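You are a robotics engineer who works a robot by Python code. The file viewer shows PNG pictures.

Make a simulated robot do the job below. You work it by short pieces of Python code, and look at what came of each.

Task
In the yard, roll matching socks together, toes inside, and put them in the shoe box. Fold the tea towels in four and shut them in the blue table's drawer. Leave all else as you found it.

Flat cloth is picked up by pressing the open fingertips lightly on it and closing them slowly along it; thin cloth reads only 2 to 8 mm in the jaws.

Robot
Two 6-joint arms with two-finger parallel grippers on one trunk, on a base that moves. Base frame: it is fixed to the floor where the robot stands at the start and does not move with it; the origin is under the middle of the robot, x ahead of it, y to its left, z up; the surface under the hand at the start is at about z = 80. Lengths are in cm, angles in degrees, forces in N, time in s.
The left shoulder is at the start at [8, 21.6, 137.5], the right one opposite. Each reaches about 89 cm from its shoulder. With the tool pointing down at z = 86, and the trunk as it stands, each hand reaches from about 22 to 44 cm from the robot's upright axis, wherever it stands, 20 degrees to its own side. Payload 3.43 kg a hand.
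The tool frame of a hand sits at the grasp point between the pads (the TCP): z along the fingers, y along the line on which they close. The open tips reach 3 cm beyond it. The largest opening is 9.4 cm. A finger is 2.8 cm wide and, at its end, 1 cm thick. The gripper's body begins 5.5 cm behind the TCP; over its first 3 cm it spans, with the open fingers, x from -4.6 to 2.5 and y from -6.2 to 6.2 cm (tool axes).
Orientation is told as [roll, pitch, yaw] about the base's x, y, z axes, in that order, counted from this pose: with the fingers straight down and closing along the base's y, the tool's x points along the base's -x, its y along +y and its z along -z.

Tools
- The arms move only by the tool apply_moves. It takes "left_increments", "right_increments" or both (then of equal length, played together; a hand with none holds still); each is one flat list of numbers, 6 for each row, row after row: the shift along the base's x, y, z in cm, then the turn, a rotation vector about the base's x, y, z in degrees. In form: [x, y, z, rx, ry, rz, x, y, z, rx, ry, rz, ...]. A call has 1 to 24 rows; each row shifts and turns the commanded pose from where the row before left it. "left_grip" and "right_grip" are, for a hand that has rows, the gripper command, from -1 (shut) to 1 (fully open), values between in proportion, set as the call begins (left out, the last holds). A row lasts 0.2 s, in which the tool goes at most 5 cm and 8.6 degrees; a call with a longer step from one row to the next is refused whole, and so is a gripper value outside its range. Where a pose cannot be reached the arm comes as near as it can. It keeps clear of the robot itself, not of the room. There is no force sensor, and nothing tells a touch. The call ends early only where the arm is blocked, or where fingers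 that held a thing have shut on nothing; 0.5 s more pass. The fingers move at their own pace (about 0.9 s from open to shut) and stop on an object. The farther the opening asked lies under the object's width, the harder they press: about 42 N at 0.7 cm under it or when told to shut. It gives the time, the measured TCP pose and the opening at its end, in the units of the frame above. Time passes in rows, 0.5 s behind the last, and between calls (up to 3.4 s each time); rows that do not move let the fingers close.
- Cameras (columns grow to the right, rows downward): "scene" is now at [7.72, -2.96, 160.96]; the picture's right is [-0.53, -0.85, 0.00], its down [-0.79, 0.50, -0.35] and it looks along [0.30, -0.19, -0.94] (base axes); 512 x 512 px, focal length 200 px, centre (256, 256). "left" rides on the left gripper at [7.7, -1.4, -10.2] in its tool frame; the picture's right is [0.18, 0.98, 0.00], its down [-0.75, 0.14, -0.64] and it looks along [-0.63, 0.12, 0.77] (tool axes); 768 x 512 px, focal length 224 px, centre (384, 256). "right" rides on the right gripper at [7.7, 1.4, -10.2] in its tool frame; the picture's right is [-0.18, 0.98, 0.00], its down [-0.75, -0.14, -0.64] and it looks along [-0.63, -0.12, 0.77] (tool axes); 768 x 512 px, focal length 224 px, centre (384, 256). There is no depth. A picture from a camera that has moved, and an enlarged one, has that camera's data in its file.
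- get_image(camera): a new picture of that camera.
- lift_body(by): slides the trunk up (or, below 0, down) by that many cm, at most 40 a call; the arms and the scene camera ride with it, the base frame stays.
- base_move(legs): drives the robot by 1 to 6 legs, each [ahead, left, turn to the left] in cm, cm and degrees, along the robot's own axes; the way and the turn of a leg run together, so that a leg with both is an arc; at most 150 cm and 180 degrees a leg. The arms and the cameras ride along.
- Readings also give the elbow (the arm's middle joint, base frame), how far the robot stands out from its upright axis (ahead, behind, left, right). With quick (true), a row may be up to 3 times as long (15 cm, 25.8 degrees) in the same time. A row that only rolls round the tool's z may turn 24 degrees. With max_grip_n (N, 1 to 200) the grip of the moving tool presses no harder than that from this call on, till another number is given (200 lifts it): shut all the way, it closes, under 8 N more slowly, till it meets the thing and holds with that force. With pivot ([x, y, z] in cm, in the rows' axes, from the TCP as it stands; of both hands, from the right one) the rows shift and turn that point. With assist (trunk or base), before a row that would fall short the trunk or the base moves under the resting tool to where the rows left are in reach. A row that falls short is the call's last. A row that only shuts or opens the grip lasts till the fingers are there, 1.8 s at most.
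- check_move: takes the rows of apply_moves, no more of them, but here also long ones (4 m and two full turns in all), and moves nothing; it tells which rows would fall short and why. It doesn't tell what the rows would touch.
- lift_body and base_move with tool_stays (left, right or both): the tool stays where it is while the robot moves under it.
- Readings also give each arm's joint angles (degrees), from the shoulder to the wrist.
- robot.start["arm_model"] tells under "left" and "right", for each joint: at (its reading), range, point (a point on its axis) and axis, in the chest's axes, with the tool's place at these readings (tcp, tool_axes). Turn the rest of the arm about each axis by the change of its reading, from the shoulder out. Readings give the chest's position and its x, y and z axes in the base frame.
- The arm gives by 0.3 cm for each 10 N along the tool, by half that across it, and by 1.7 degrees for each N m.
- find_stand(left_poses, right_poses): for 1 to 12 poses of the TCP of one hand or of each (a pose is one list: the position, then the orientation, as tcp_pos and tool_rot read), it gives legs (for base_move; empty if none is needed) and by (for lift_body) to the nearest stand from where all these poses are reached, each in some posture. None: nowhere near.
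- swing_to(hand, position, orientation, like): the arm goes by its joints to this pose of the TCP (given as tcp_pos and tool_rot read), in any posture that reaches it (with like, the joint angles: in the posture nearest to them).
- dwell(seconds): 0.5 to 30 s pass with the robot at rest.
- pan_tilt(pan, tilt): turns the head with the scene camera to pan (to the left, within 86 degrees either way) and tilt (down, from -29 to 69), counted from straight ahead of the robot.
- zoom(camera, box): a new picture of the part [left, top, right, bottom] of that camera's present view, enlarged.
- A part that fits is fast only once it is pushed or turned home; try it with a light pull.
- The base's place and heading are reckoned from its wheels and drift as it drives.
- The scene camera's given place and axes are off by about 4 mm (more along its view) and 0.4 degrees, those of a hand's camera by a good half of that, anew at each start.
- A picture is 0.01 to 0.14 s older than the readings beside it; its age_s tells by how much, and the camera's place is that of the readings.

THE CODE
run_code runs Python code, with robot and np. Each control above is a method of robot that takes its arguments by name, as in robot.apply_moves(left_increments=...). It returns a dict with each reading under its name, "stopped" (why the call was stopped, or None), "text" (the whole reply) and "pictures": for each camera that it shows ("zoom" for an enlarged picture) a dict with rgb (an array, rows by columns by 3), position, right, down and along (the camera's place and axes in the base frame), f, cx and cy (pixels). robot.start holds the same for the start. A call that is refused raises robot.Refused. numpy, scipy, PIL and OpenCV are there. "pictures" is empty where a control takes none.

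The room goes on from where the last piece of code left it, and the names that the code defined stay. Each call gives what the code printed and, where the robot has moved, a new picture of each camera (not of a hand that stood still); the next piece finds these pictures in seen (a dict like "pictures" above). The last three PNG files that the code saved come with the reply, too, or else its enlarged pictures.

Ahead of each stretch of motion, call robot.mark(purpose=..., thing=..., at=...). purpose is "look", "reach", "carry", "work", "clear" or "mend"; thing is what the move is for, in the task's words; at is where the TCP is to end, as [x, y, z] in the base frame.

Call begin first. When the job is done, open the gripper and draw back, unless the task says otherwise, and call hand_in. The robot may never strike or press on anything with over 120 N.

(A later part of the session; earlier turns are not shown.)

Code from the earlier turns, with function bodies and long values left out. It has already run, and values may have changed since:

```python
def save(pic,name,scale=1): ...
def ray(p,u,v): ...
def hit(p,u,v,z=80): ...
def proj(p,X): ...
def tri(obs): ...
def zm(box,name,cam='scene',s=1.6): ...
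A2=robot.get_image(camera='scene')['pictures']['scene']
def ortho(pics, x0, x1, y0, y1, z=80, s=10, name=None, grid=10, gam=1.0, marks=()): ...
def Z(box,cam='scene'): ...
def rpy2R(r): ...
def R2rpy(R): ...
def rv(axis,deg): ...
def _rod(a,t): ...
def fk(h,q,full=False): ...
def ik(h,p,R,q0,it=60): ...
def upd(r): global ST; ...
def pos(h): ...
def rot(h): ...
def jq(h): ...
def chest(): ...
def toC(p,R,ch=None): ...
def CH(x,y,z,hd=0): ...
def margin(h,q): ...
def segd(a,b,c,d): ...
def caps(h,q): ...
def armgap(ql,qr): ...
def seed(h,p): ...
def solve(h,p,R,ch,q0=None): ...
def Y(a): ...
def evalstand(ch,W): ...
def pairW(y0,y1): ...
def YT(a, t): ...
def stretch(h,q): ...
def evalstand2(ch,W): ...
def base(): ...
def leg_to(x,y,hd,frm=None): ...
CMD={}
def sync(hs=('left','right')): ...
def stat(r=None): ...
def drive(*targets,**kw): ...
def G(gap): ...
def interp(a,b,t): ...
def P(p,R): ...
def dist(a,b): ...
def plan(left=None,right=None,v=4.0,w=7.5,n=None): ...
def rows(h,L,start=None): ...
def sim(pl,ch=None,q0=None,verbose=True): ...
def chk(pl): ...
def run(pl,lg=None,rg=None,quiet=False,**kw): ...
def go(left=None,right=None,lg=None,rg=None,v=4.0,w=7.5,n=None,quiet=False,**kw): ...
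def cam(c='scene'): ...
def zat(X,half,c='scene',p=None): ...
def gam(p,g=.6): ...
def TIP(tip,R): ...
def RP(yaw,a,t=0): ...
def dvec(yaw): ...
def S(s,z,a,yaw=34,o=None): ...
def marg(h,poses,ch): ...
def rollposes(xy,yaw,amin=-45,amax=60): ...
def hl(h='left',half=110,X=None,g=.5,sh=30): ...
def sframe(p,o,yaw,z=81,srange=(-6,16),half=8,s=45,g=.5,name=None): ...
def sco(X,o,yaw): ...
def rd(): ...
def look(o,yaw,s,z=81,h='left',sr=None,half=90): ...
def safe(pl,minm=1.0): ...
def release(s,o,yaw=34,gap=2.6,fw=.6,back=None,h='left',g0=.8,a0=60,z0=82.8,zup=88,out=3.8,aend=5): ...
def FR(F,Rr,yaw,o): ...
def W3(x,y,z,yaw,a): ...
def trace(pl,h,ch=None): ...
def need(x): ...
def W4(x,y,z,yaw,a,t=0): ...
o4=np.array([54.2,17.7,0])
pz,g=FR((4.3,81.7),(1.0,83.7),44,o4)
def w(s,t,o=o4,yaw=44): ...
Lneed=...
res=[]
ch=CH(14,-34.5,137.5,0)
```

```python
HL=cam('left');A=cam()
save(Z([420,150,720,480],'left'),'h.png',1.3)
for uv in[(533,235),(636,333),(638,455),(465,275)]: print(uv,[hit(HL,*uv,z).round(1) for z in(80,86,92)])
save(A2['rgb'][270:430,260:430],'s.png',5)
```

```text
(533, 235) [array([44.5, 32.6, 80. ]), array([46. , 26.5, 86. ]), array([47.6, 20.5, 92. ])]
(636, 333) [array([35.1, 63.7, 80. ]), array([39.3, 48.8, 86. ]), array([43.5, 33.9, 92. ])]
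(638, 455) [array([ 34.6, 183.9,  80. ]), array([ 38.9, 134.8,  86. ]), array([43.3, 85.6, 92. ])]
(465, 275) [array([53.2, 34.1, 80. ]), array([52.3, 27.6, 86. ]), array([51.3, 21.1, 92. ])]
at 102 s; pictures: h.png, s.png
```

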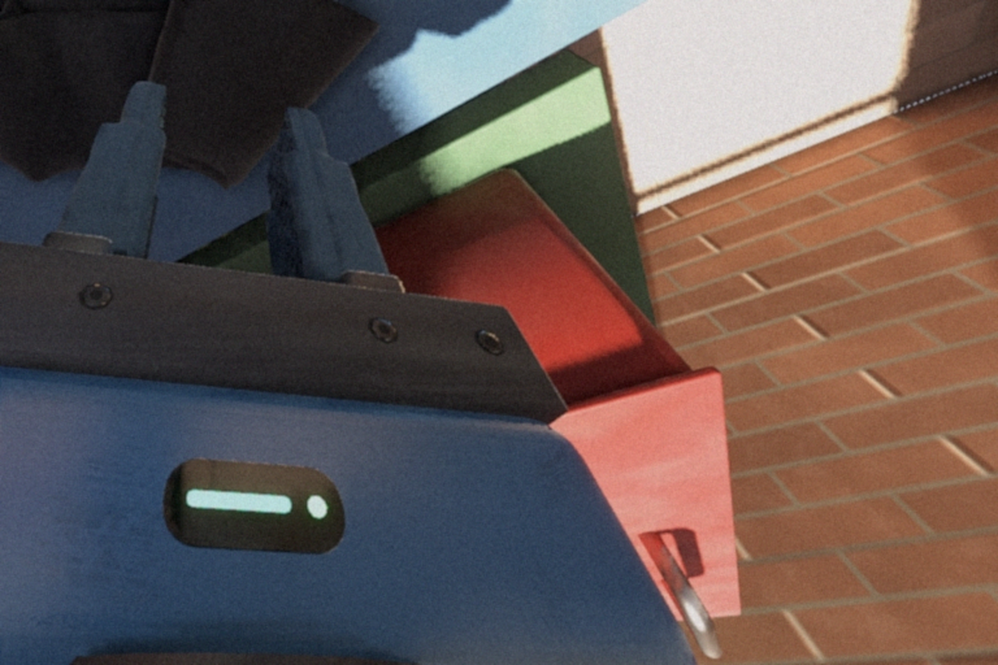

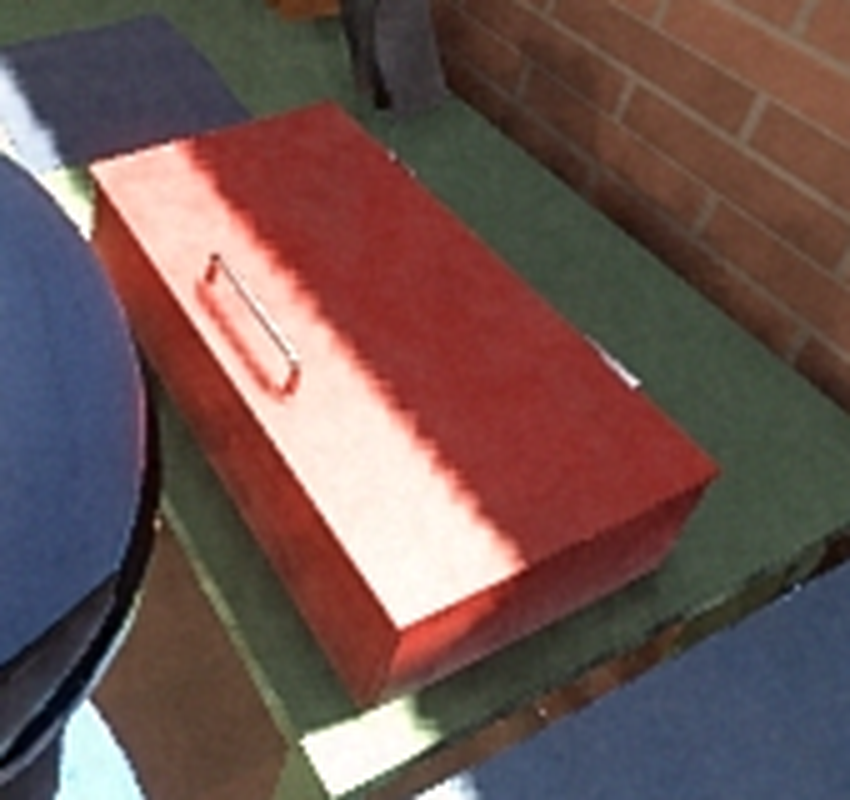

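```python
def hull(p,R):
    pts=[[x,y,z] for x in(-4.6,2.5) for y in(-6.2,6.2) for z in(-5.5,-8.5,-11.5)]+[[4.6*np.cos(a),4.6*np.sin(a),z] for a in np.arange(0,6.28,.5) for z in(-12,-15,-18,-21,-24)]+[[x,y,z] for x in(6,10) for y in(-3.5,3.5) for z in(-9.5,-13.5)]
    return p+np.array(pts)@R.T
o5=np.r_[w(-3.85,.8),0];y5=27
app=[S(.9,85.3,-16,y5,o5),S(1.6,81.05,-18,y5,o5)];cl=S(2.5,81.15,-25,y5,o5)
for p,R in app+[cl]:
    H=hull(p,R);print(H[H[:,2]<94][:,1].max().round(1))
flip=[W4(53.3,18.7,82.2,28,-20),W4(51.3,18,84.5,32,-4),W4(52.5,17,86.6,40,22),W4(55.5,15.6,86,48,45),W4(57.5,14.6,84.0,53,53)]
sim(plan(app+[cl]+flip+[W4(60.3,12.8,83,53,28)],v=3))
go(app,lg=4.8,v=[3,1.4],quiet=True)
p1=zat(pos('left')+rot('left')[:,2]*3,100,'left')
go([cl],n=[5],lg=0,max_grip_n=20)
p2=zat(pos('left')+rot('left')[:,2]*3,100,'left')
save(np.hstack([gam(p1,.45),gam(p2,.45)]),'h.png')
```

```text
29.7
30.9
31.4
sim rows 25 {'left': 'err 0.0 margin 5 step 16 q [  22   26   66  -25 -105   27]'} armgap 31.1
t=106.0 base [13.78, -34.67, -0.0] chestz 137.5
 l [52.67, 19.87, 84.07] [-25.4, -0.2, 27.0] gap 2.31 q [57, 22, 70, 23, -104, -27]
 r [65.99, -43.85, 93.01] [0.0, -11.8, 69.9] gap 0.0 q [-11, 15, 99, 11, -108, -55]
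at 107 s; pictures: scene, left, h.png
```

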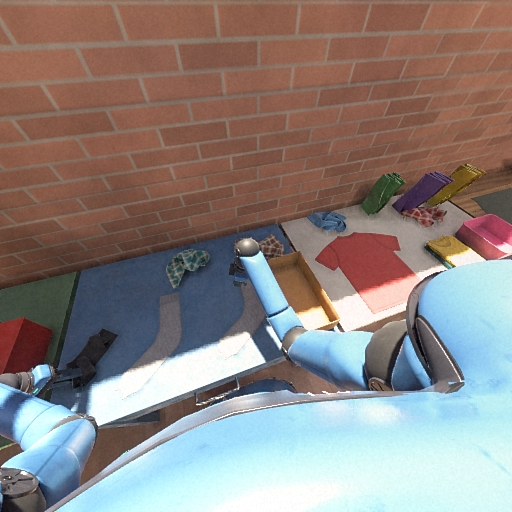

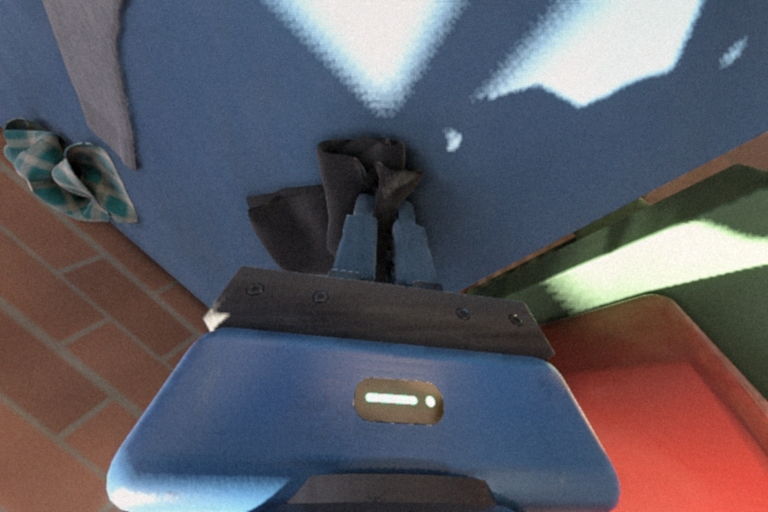

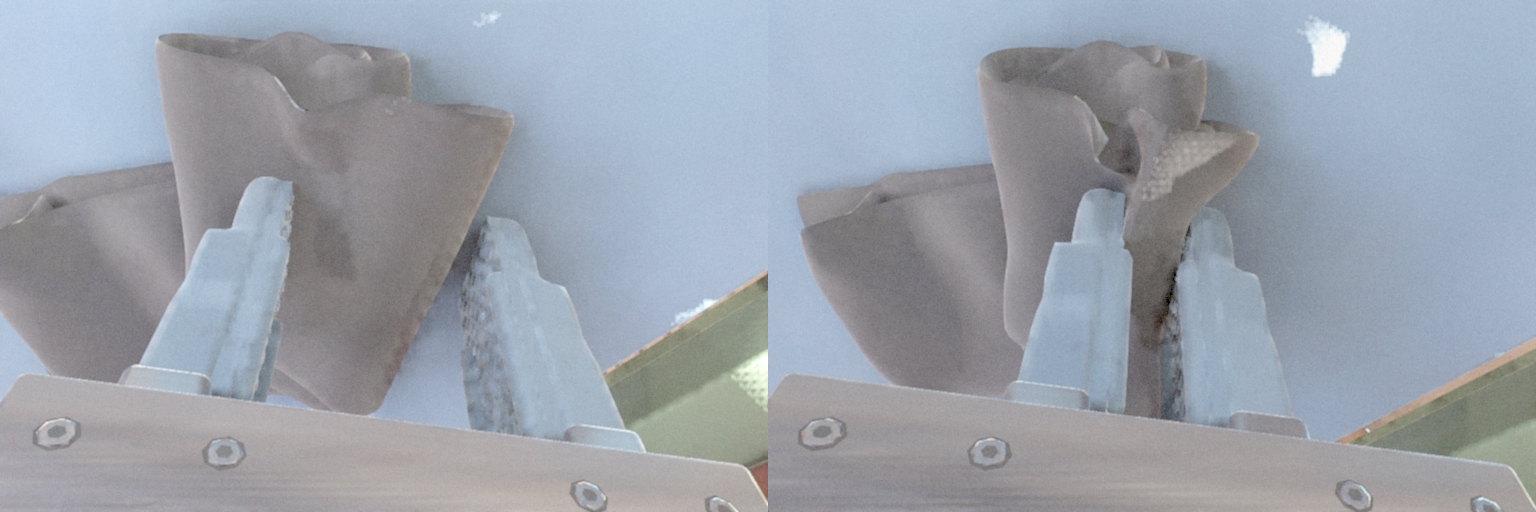

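```python
pl=plan(flip,v=[1,2.5,3,3,2],n=[2,0,0,0,0])
robot.mark(purpose='work',thing='dark socks',at=list(pl['left'][-1][0]))
run(safe(pl),lg=0,max_grip_n=22)
hl(half=150,sh=30);
```

```text
t=111.7 base [13.78, -34.66, -0.0] chestz 137.5
 l [59.37, 13.1, 85.84] [52.8, -0.2, 52.9] gap 0.95 q [18, 34, 42, -43, -107, 34]
 r [65.96, -43.8, 93.03] [0.0, -11.8, 69.9] gap 0.0 q [-11, 15, 99, 11, -108, -55]
at 112 s; pictures: scene, left, h.png
```

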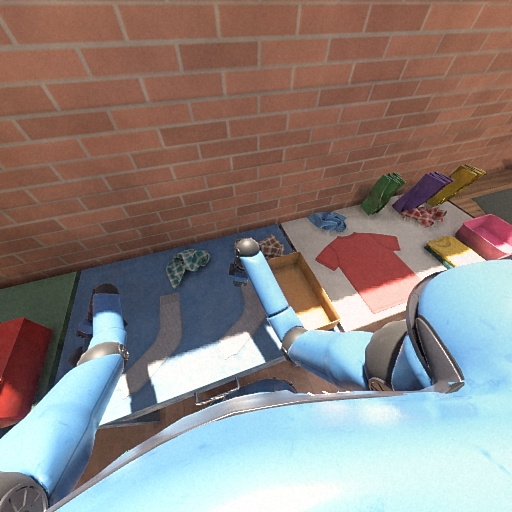

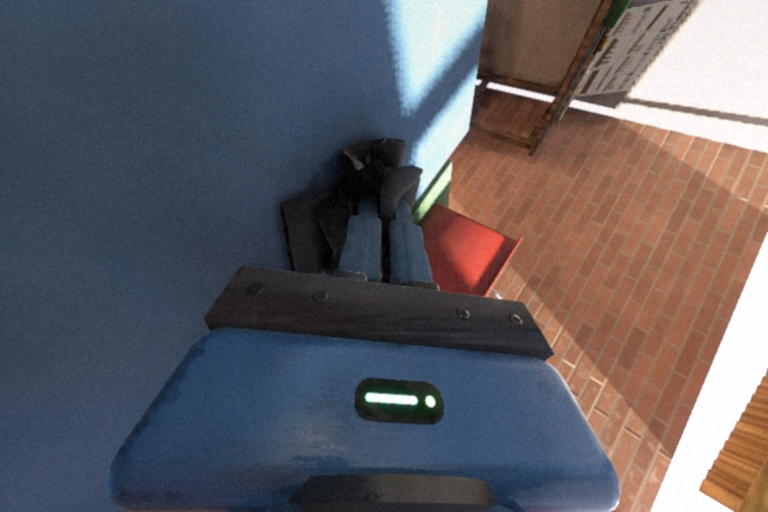

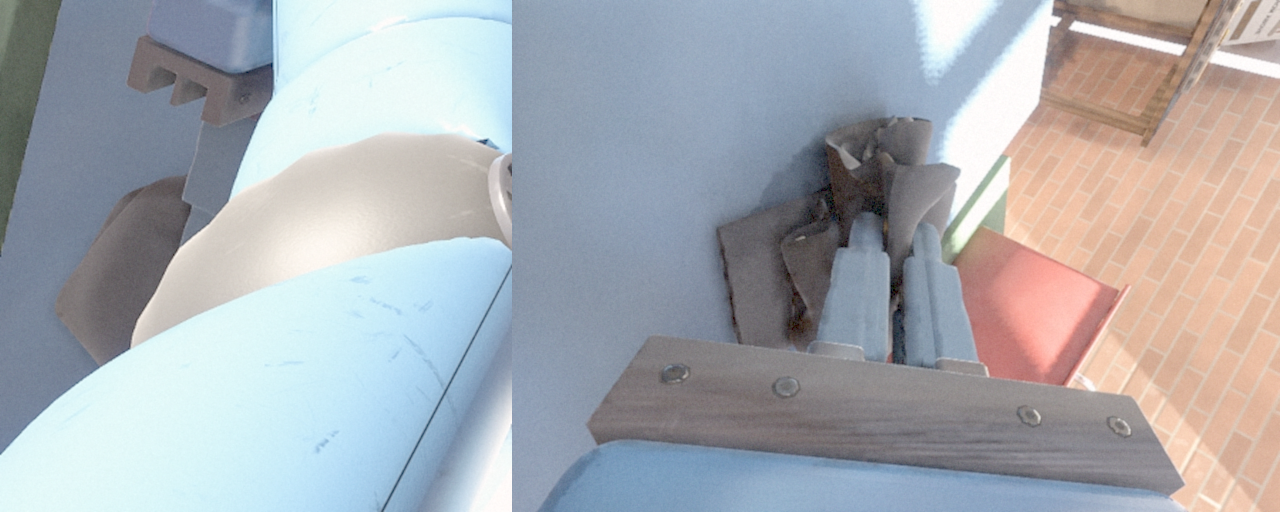

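```python
HL=cam('left');o6=np.array([57.5,14.6,0])
for uv in[(281,203),(293,268),(318,210),(342,183),(343,150),(404,140),(421,168)]: print(uv,[sco(hit(HL,*uv,z),o6,53) for z in(80.3,82,84)])
save(gam(Z([290,115,455,225],'left'),.42),'h.png',1.4)
```

```text
(281, 203) [array([ 5.1, -1.1, 80.3]), array([ 6.1, -2.2, 82. ]), array([ 7.3, -3.5, 84. ])]
(293, 268) [array([ 4.8,  4. , 80.3]), array([ 5.9,  2.1, 82. ]), array([ 7.1, -0.2, 84. ])]
(318, 210) [array([ 2.6,  0.1, 80.3]), array([ 4. , -1.2, 82. ]), array([ 5.7, -2.7, 84. ])]
(342, 183) [array([ 0.5, -1.3, 80.3]), array([ 2.3, -2.4, 82. ]), array([ 4.3, -3.6, 84. ])]
(343, 150) [array([ 0.6, -3.5, 80.3]), array([ 2.4, -4.2, 82. ]), array([ 4.4, -5. , 84. ])]
(404, 140) [array([-6.5, -3.5, 80.3]), array([-3.6, -4.2, 82. ]), array([-0.1, -5. , 84. ])]
(421, 168) [array([-11.3,  -0.4,  80.3]), array([-7.6, -1.6, 82. ]), array([-3.3, -3. , 84. ])]
at 112 s; pictures: h.png
```

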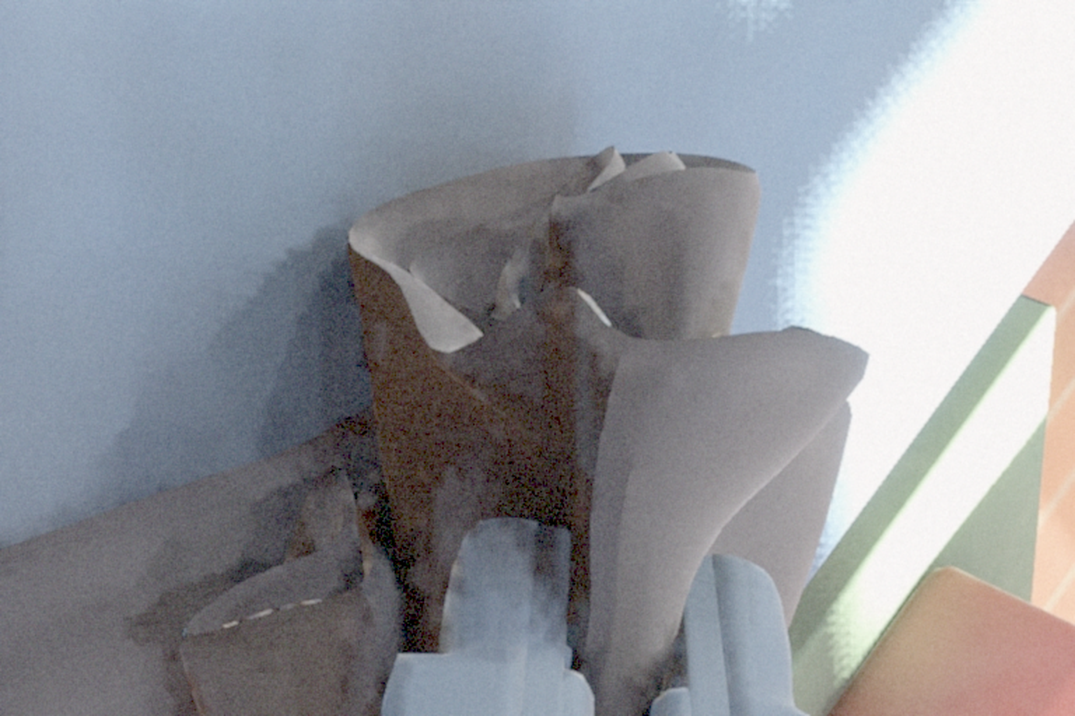

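```python
pl=plan([W4(55.5,15.5,86.6,45,62),W4(53.6,16.8,86.0,42,74),W4(53.4,17,84.4,42,74)],v=[2,2,1.2])
sim(pl)
for p,R in pl['left'][-1:]: print(hull(p,R)[:,2].min())
robot.mark(purpose='work',thing='dark socks',at=list(pl['left'][-1][0]))
run(safe(pl))
hl(half=150,sh=30);
```

```text
sim rows 6 {'left': 'err 0.0 margin 5 step 7 q [  16   31   32  -63 -105   34]'} armgap 31.1
80.78309500962692
t=113.4 base [13.78, -34.66, -0.0] chestz 137.5
 l [55.37, 14.86, 85.2] [74.1, 0.0, 42.0] gap 0.92 q [16, 31, 32, -63, -105, 34]
 r [66.02, -43.79, 92.99] [0.0, -11.8, 69.9] gap 0.0 q [-11, 15, 99, 11, -108, -55]
at 114 s; pictures: scene, left, h.png
```

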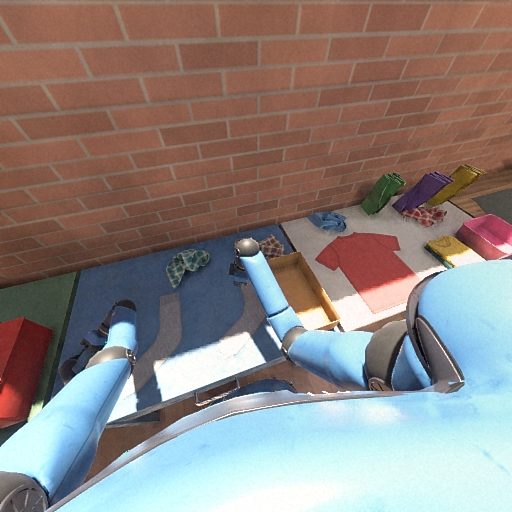

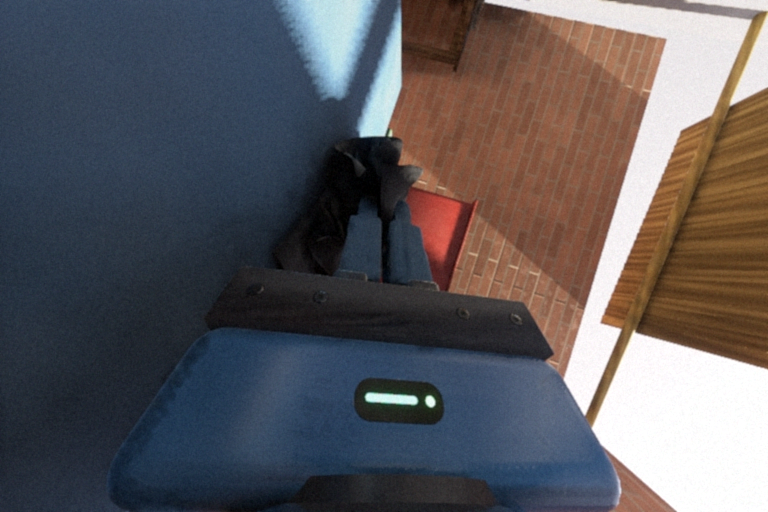

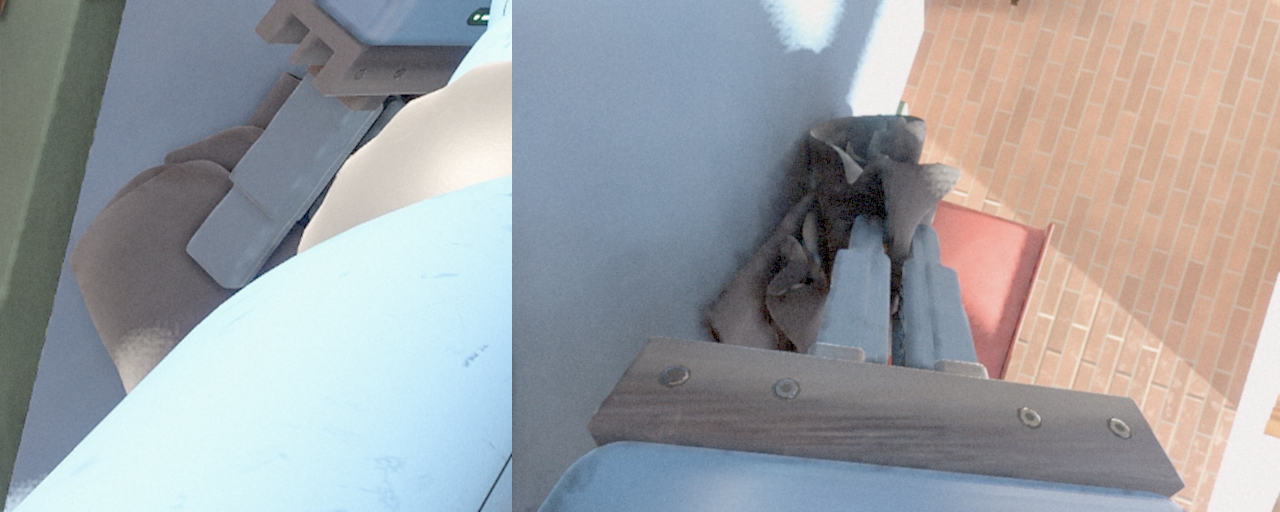

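```python
HL=cam('left');o6=np.array([53.4,17,0])
def hitt(p,u,v,o,yaw,t):
    n=np.cross([0,0,1],dvec(yaw));d=ray(p,u,v);c=np.array(p['position']);k=(t-(c-[o[0],o[1],0])@n)/(d@n);return sco(c+k*d,o,yaw)
print(sco(HL['position'],o6,42))
for uv in[(334,148),(360,137),(401,140),(421,168)]: print(uv,[hitt(HL,*uv,o6,42,t) for t in(-5,-4,-3)])
for uv in[(274,252),(330,185)]: print(uv,sco(hit(HL,*uv,80.3),o6,42))
a=gam(Z([270,115,450,235],'left'),.42)
HR=cam('right');print(proj(HR,[53,17,83]))
b=gam(zat([53,17,83],42,'right'),.5)
save(np.hstack([a,b]),'h.png')
```

```text
[13.1 -7.7 86.5]
(334, 148) [array([ 4.6, -5. , 82.6]), array([ 1.4, -4. , 81.1]), array([-1.9, -3. , 79.6])]
(360, 137) [array([ 1.9, -5. , 82.6]), array([-2.3, -4. , 81.2]), array([-6.5, -3. , 79.7])]
(401, 140) [array([ 0.3, -5. , 84.3]), array([-4.5, -4. , 83.5]), array([-9.3, -3. , 82.7])]
(421, 168) [array([ 4., -5., 86.]), array([ 0.6, -4. , 85.8]), array([-2.8, -3. , 85.5])]
(274, 252) [ 6.   0.1 80.3]
(330, 185) [ 0.1 -1.3 80.3]
[551.87211209 332.06583466]
at 114 s; pictures: h.png
```

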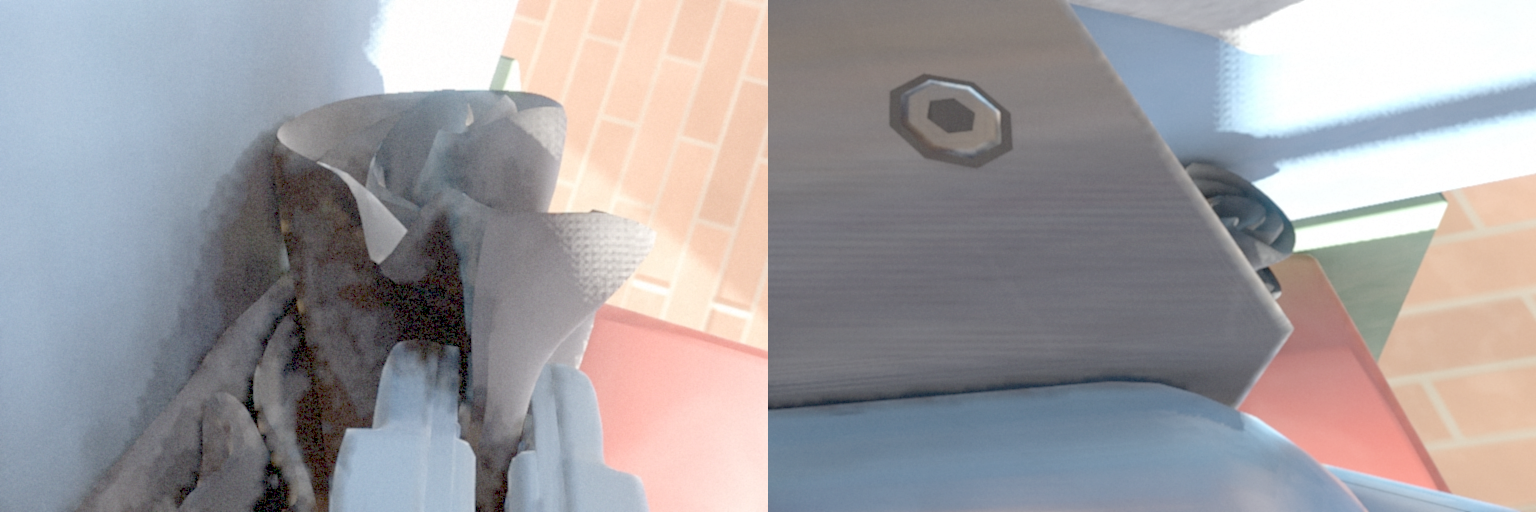

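```python
pl=plan([S(2.0,84.7,68,43,o6),S(4.0,84.2,60,45,o6+[.6,.6,0])],v=1.0)
sim(pl);robot.mark(purpose='work',thing='dark socks',at=list(pl['left'][-1][0]))
run(safe(pl))
HL=cam('left');a=gam(Z([280,115,460,235],'left'),.42);b=gam(zat([53,14,83],42,'right'),.5)
save(np.hstack([a,b]),'h.png')
```

```text
sim rows 5 {'left': 'err 0.0 margin 8 step 5 q [  15   31   43  -51 -106   30]'} armgap 31.1
t=115.8 base [13.78, -34.66, -0.0] chestz 137.5
 l [58.71, 12.89, 85.7] [59.9, 0.2, 45.1] gap 0.9 q [15, 31, 43, -51, -106, 30]
 r [66.02, -43.79, 92.99] [0.0, -11.8, 69.9] gap 0.0 q [-11, 15, 99, 11, -108, -55]
at 116 s; pictures: scene, left, h.png
```

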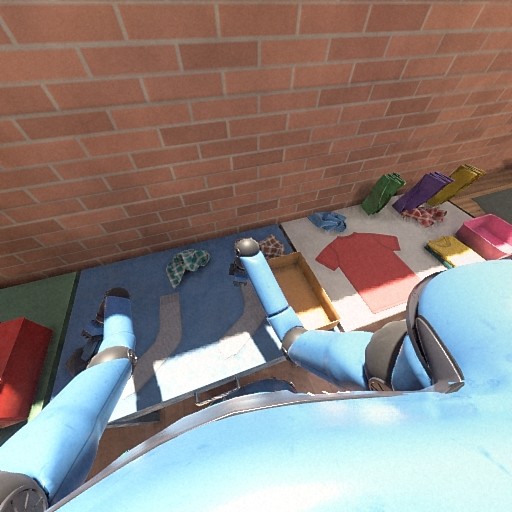

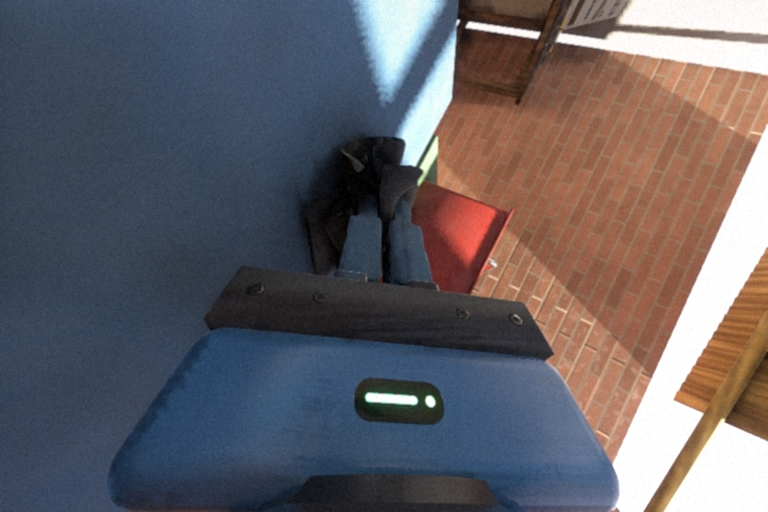

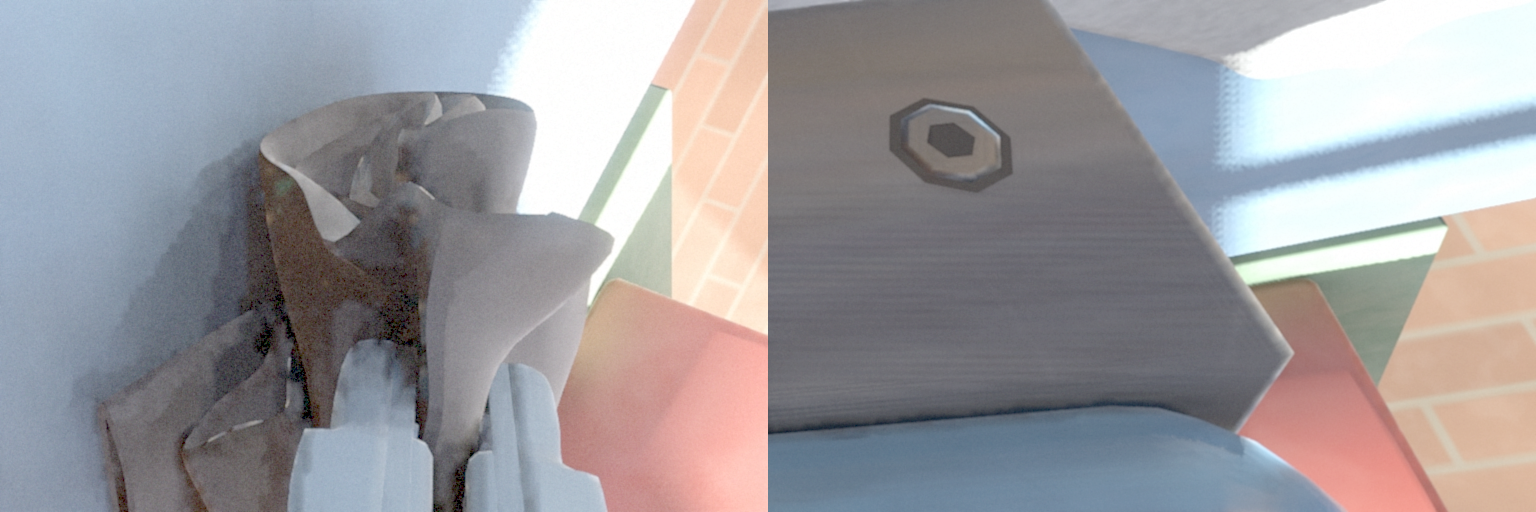

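```python
def wp(s,t,z,o,yaw): return np.r_[w(s,t,o,yaw),z]
for nm,a,b,tg in(('free',(4.6,-5,82.6),(1.4,-4,81.1),(558.4,317.6)),('core',(.3,-5,84.3),(-4.5,-4,83.5),(575,330))):
    for k in(-.5,0,.5,1,1.5):
        X=np.array(a)+(np.array(b)-a)*k;print(nm,X.round(1),proj(HR,wp(*X,o6,42)).round(1),tg)
hl(half=150,sh=30);
```

```text
free [ 6.2 -5.5 83.4] [550.5 323.3] (558.4, 317.6)
free [ 4.6 -5.  82.6] [552.3 321.6] (558.4, 317.6)
free [ 3.  -4.5 81.8] [554.1 319.9] (558.4, 317.6)
free [ 1.4 -4.  81.1] [555.7 318.3] (558.4, 317.6)
free [-0.2 -3.5 80.4] [557.3 316.7] (558.4, 317.6)
core [ 2.7 -5.5 84.7] [565.5 330.5] (575, 330)
core [ 0.3 -5.  84.3] [570.4 330.3] (575, 330)
core [-2.1 -4.5 83.9] [575.  330.1] (575, 330)
core [-4.5 -4.  83.5] [579.5 329.9] (575, 330)
core [-6.9 -3.5 83.1] [583.7 329.8] (575, 330)
at 116 s; pictures: h.png
```

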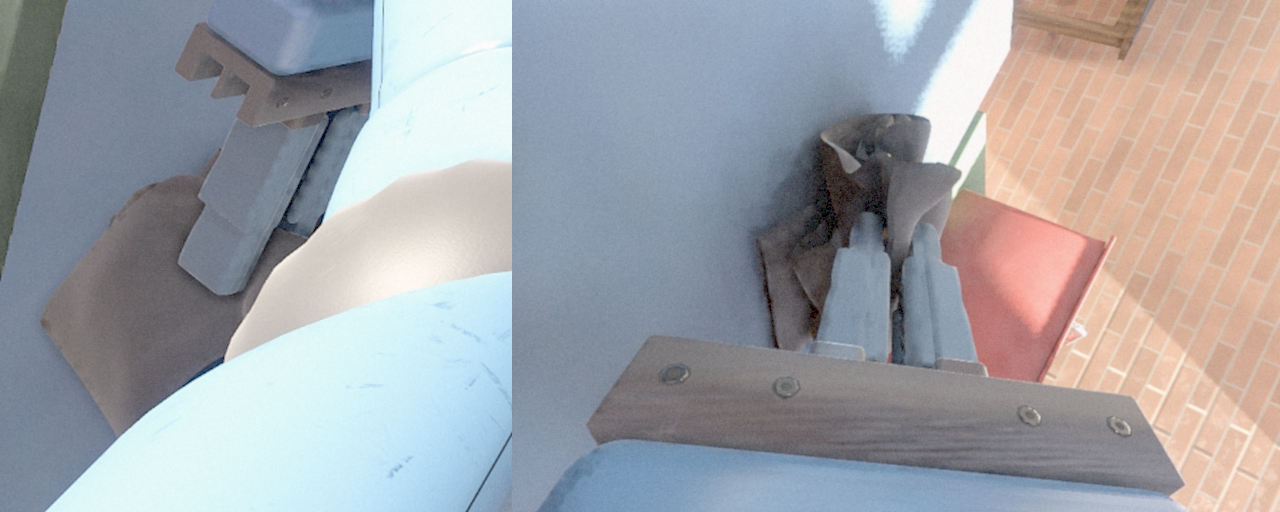

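```python
pl=plan([S(1.2,84.6,56,45,o6+[.6,.6,0]),S(-1.3,83.7,45,45,o6+[.6,.6,0])],v=1.4)
robot.mark(purpose='mend',thing='dark socks',at=list(pl['left'][-1][0]))
run(safe(pl),quiet=True)
run(safe(plan([S(-.3,83.9,36,45,o6+[.6,.6,0])],n=[3])),lg=4,max_grip_n=200,quiet=True)
run(safe(plan([S(1.5,86.5,22,45,o6+[.6,.6,0]),S(3,88.5,5,48,o6+[1,1,0])],v=2.5)))
look(o6,45,1,81.5);
```

```text
t=120.7 base [13.78, -34.66, -0.0] chestz 137.5
 l [56.81, 15.84, 91.55] [5.1, 0.1, 47.8] gap 3.98 q [37, 18, 93, -5, -112, 9]
 r [66.0, -43.79, 93.01] [0.0, -11.8, 69.9] gap 0.0 q [-11, 15, 99, 11, -108, -55]
cams [  6.   -6.  101.5] [ 17.4 -58.9 163. ]
at 121 s; pictures: scene, left, o1.png
```

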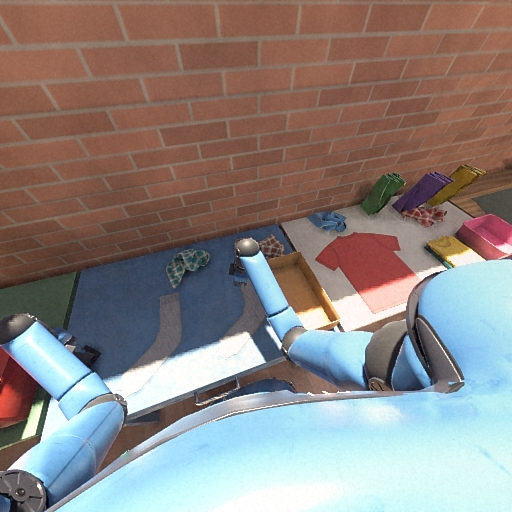

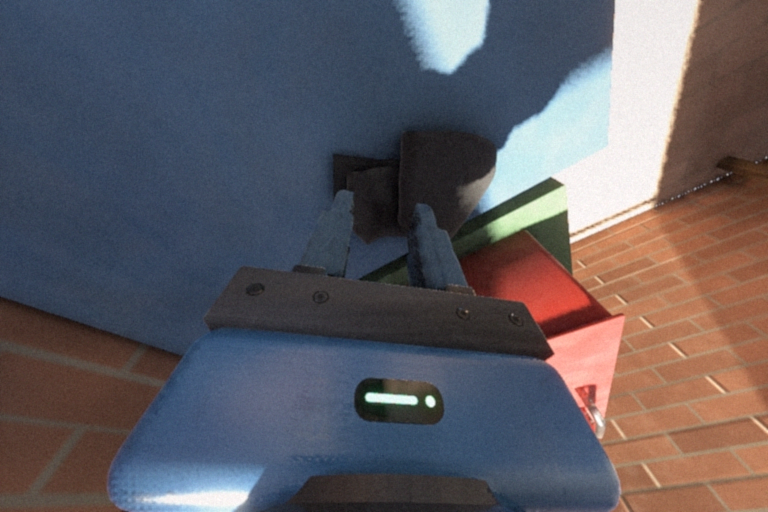

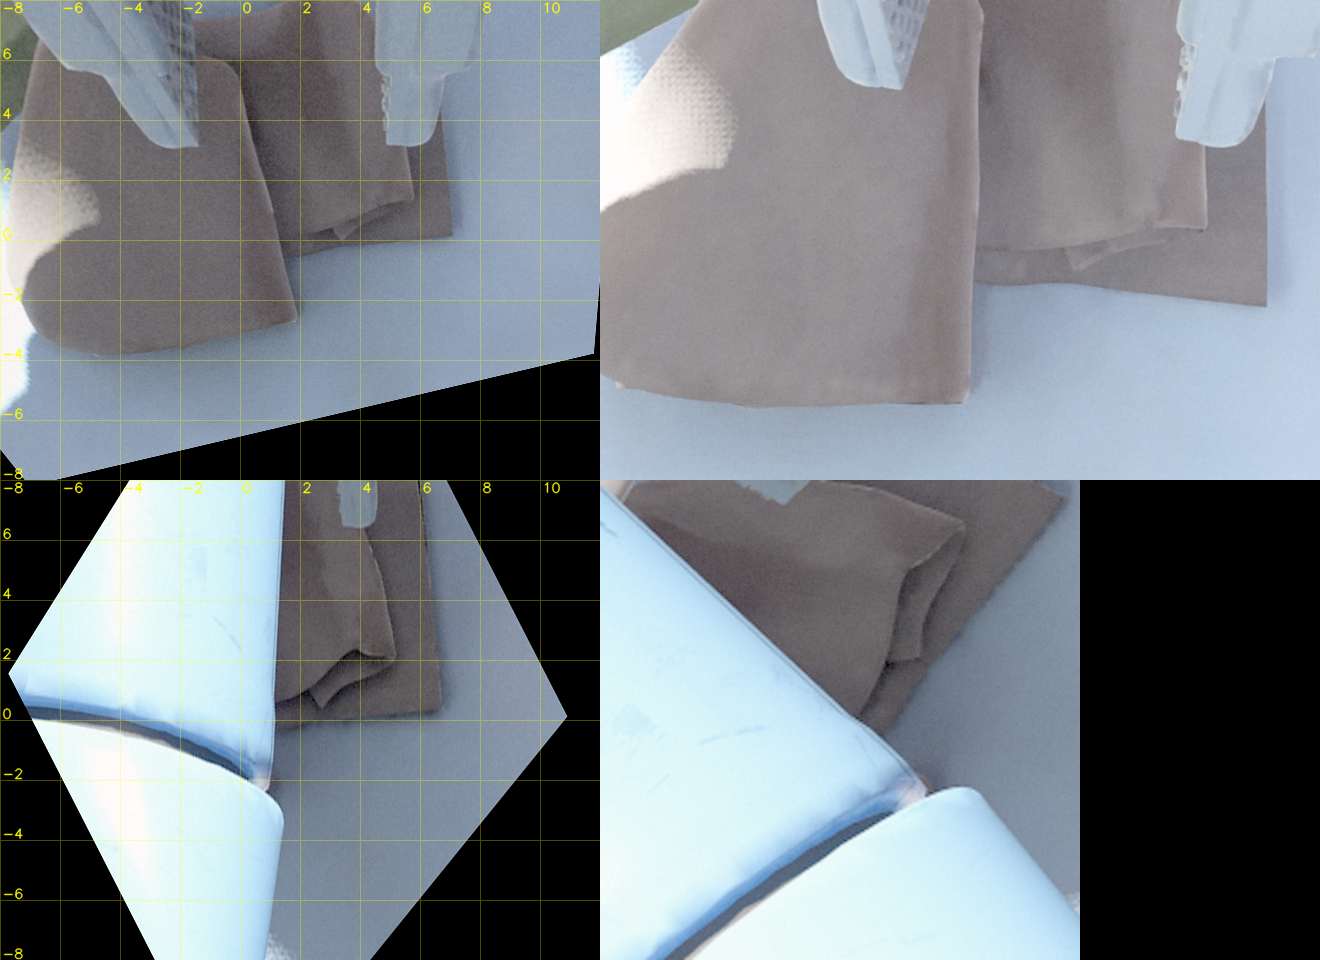

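```python
HR=cam('right');X=wp(-2,-2,82,o6,45);print(proj(HR,X))
b=zat(X,30,'right');a=zat(wp(-1,2,82,o6,45),90,'left')
save(np.hstack([gam(a,.45),gam(b,.45)]),'h.png')
save(sframe(a,o6,45,82,(-10,10),half=12,s=32),'o1.png')
```

```text
[560.94902632 325.97670688]
at 121 s; pictures: h.png, o1.png
```

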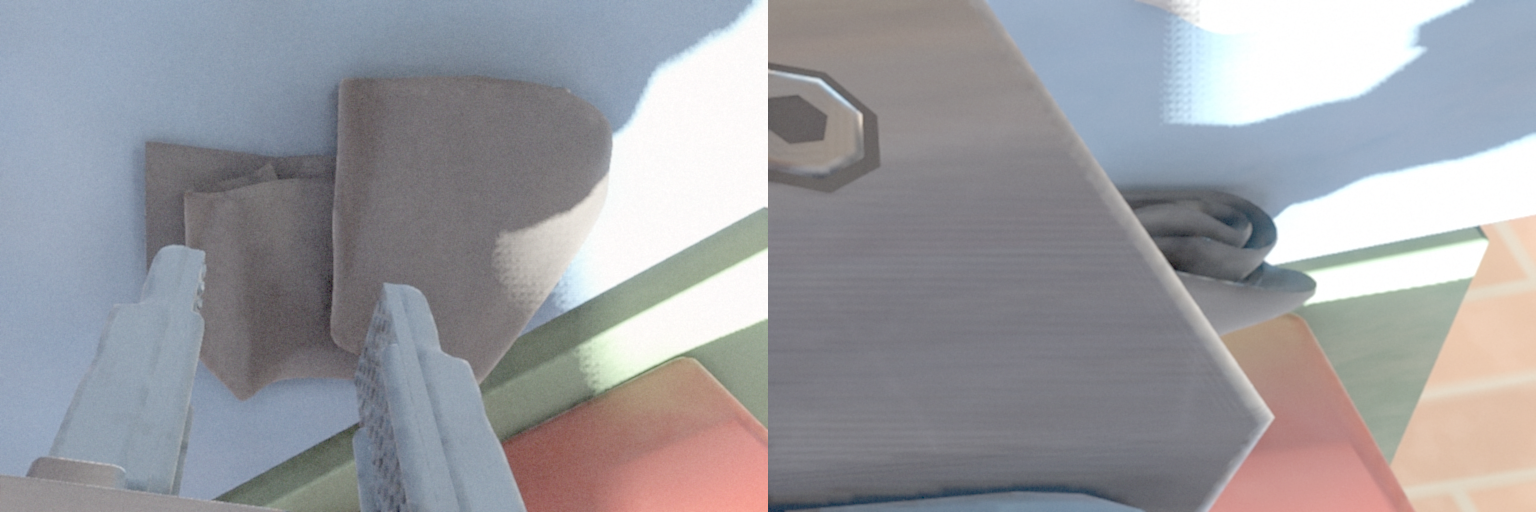

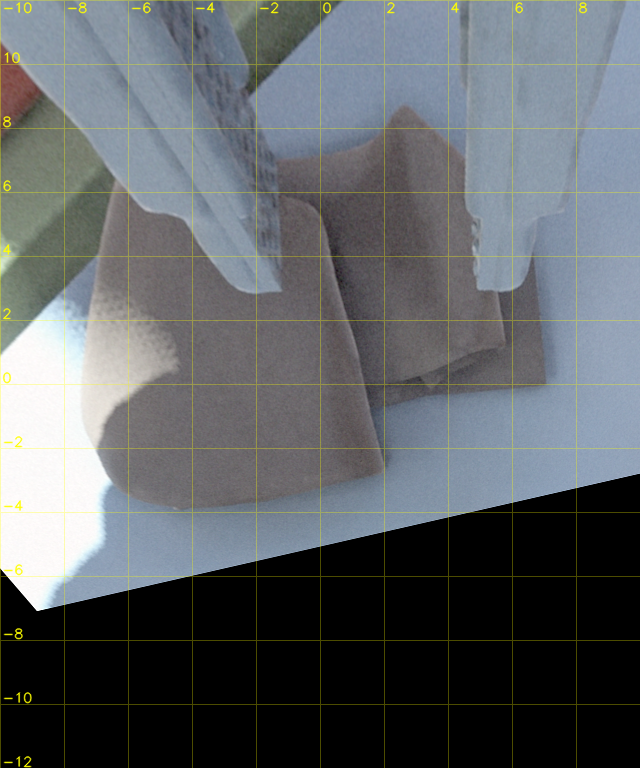

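```python
o7=np.r_[w(0,3.3,o6,45),0];y7=53
pa,ga=FR((4.0,80.62),(2.5,81.2),y7,o7);pb,gb=FR((5.6,80.55),(-.8,81.25),y7,o7)
print(ga,gb,R2rpy(pa[1]),R2rpy(pb[1]))
robot.mark(purpose='mend',thing='dark socks',at=list(pb[0]))
run(safe(plan([S(3.5,84,20,y7,o7),pa],v=[2.5,1.2],n=[4,0])),lg=ga,quiet=True)
p1=zat(wp(0,0,82,o7,y7),130,'left')
for k in(1,2,3):
    t=k/3;pk,gk=FR(np.array([4.0,80.62])*(1-t)+np.array([5.6,80.55])*t,np.array([2.5,81.2])*(1-t)+np.array([-.8,81.25])*t,y7,o7)
    go([pk],lg=gk,n=[1],quiet=k<3)
p2=zat(wp(0,0,82,o7,y7),130,'left');b=zat(wp(-4,-5,82,o7,y7),30,'right')
save(np.vstack([np.hstack([gam(p1,.45),gam(p2,.45)]),np.hstack([gam(b,.45),gam(b,1)])]),'h.png',.8)
```

```text
1.6082288394379693 6.438167441127948 [21.13982481  0.         53.        ] [ 6.24191435  0.         53.        ]
t=125.3 base [13.78, -34.66, -0.0] chestz 137.5
 l [57.91, 17.72, 83.91] [6.3, 0.1, 53.2] gap 6.47 q [38, 20, 75, -6, -97, 15]
 r [66.02, -43.79, 93.0] [0.0, -11.8, 69.9] gap 0.0 q [-11, 15, 99, 11, -108, -55]
at 125 s; pictures: scene, left, h.png
```

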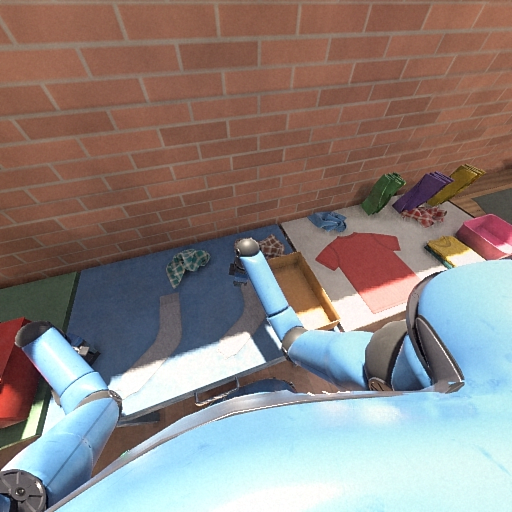

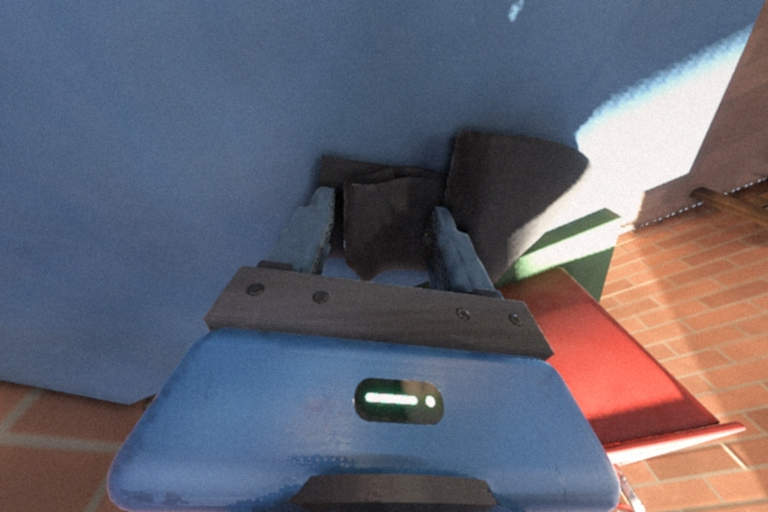

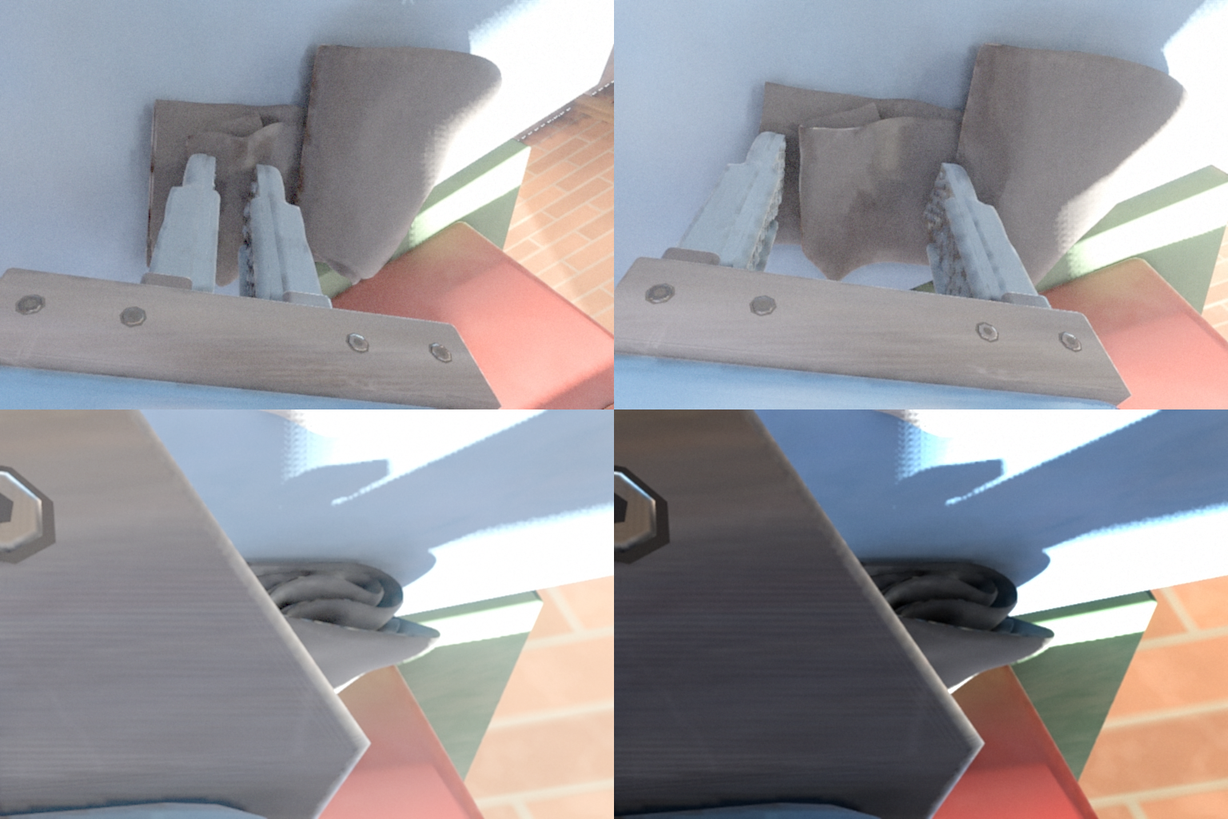

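```python
robot.mark(purpose='work',thing='dark socks',at=list(S(-4.5,87,-12,y7,o7)[0]))
run(safe(plan([S(2.2,85.5,3,y7,o7),S(-4.5,87.3,-10,y7,o7+[.8,.6,0])],v=2.5)),lg=6.5)
pL,pS=look(o7,y7,-3,82);
```

```text
t=126.9 base [13.78, -34.66, -0.0] chestz 137.5
 l [52.46, 22.98, 90.24] [-10.3, -0.1, 53.0] gap 6.47 q [54, 20, 87, 11, -107, 2]
 r [65.99, -43.78, 93.02] [0.0, -11.8, 69.9] gap 0.0 q [-11, 15, 99, 11, -108, -55]
cams [ -5.2  -6.8 100.4] [  8.6 -64.  163. ]
at 127 s; pictures: scene, left, o1.png
```

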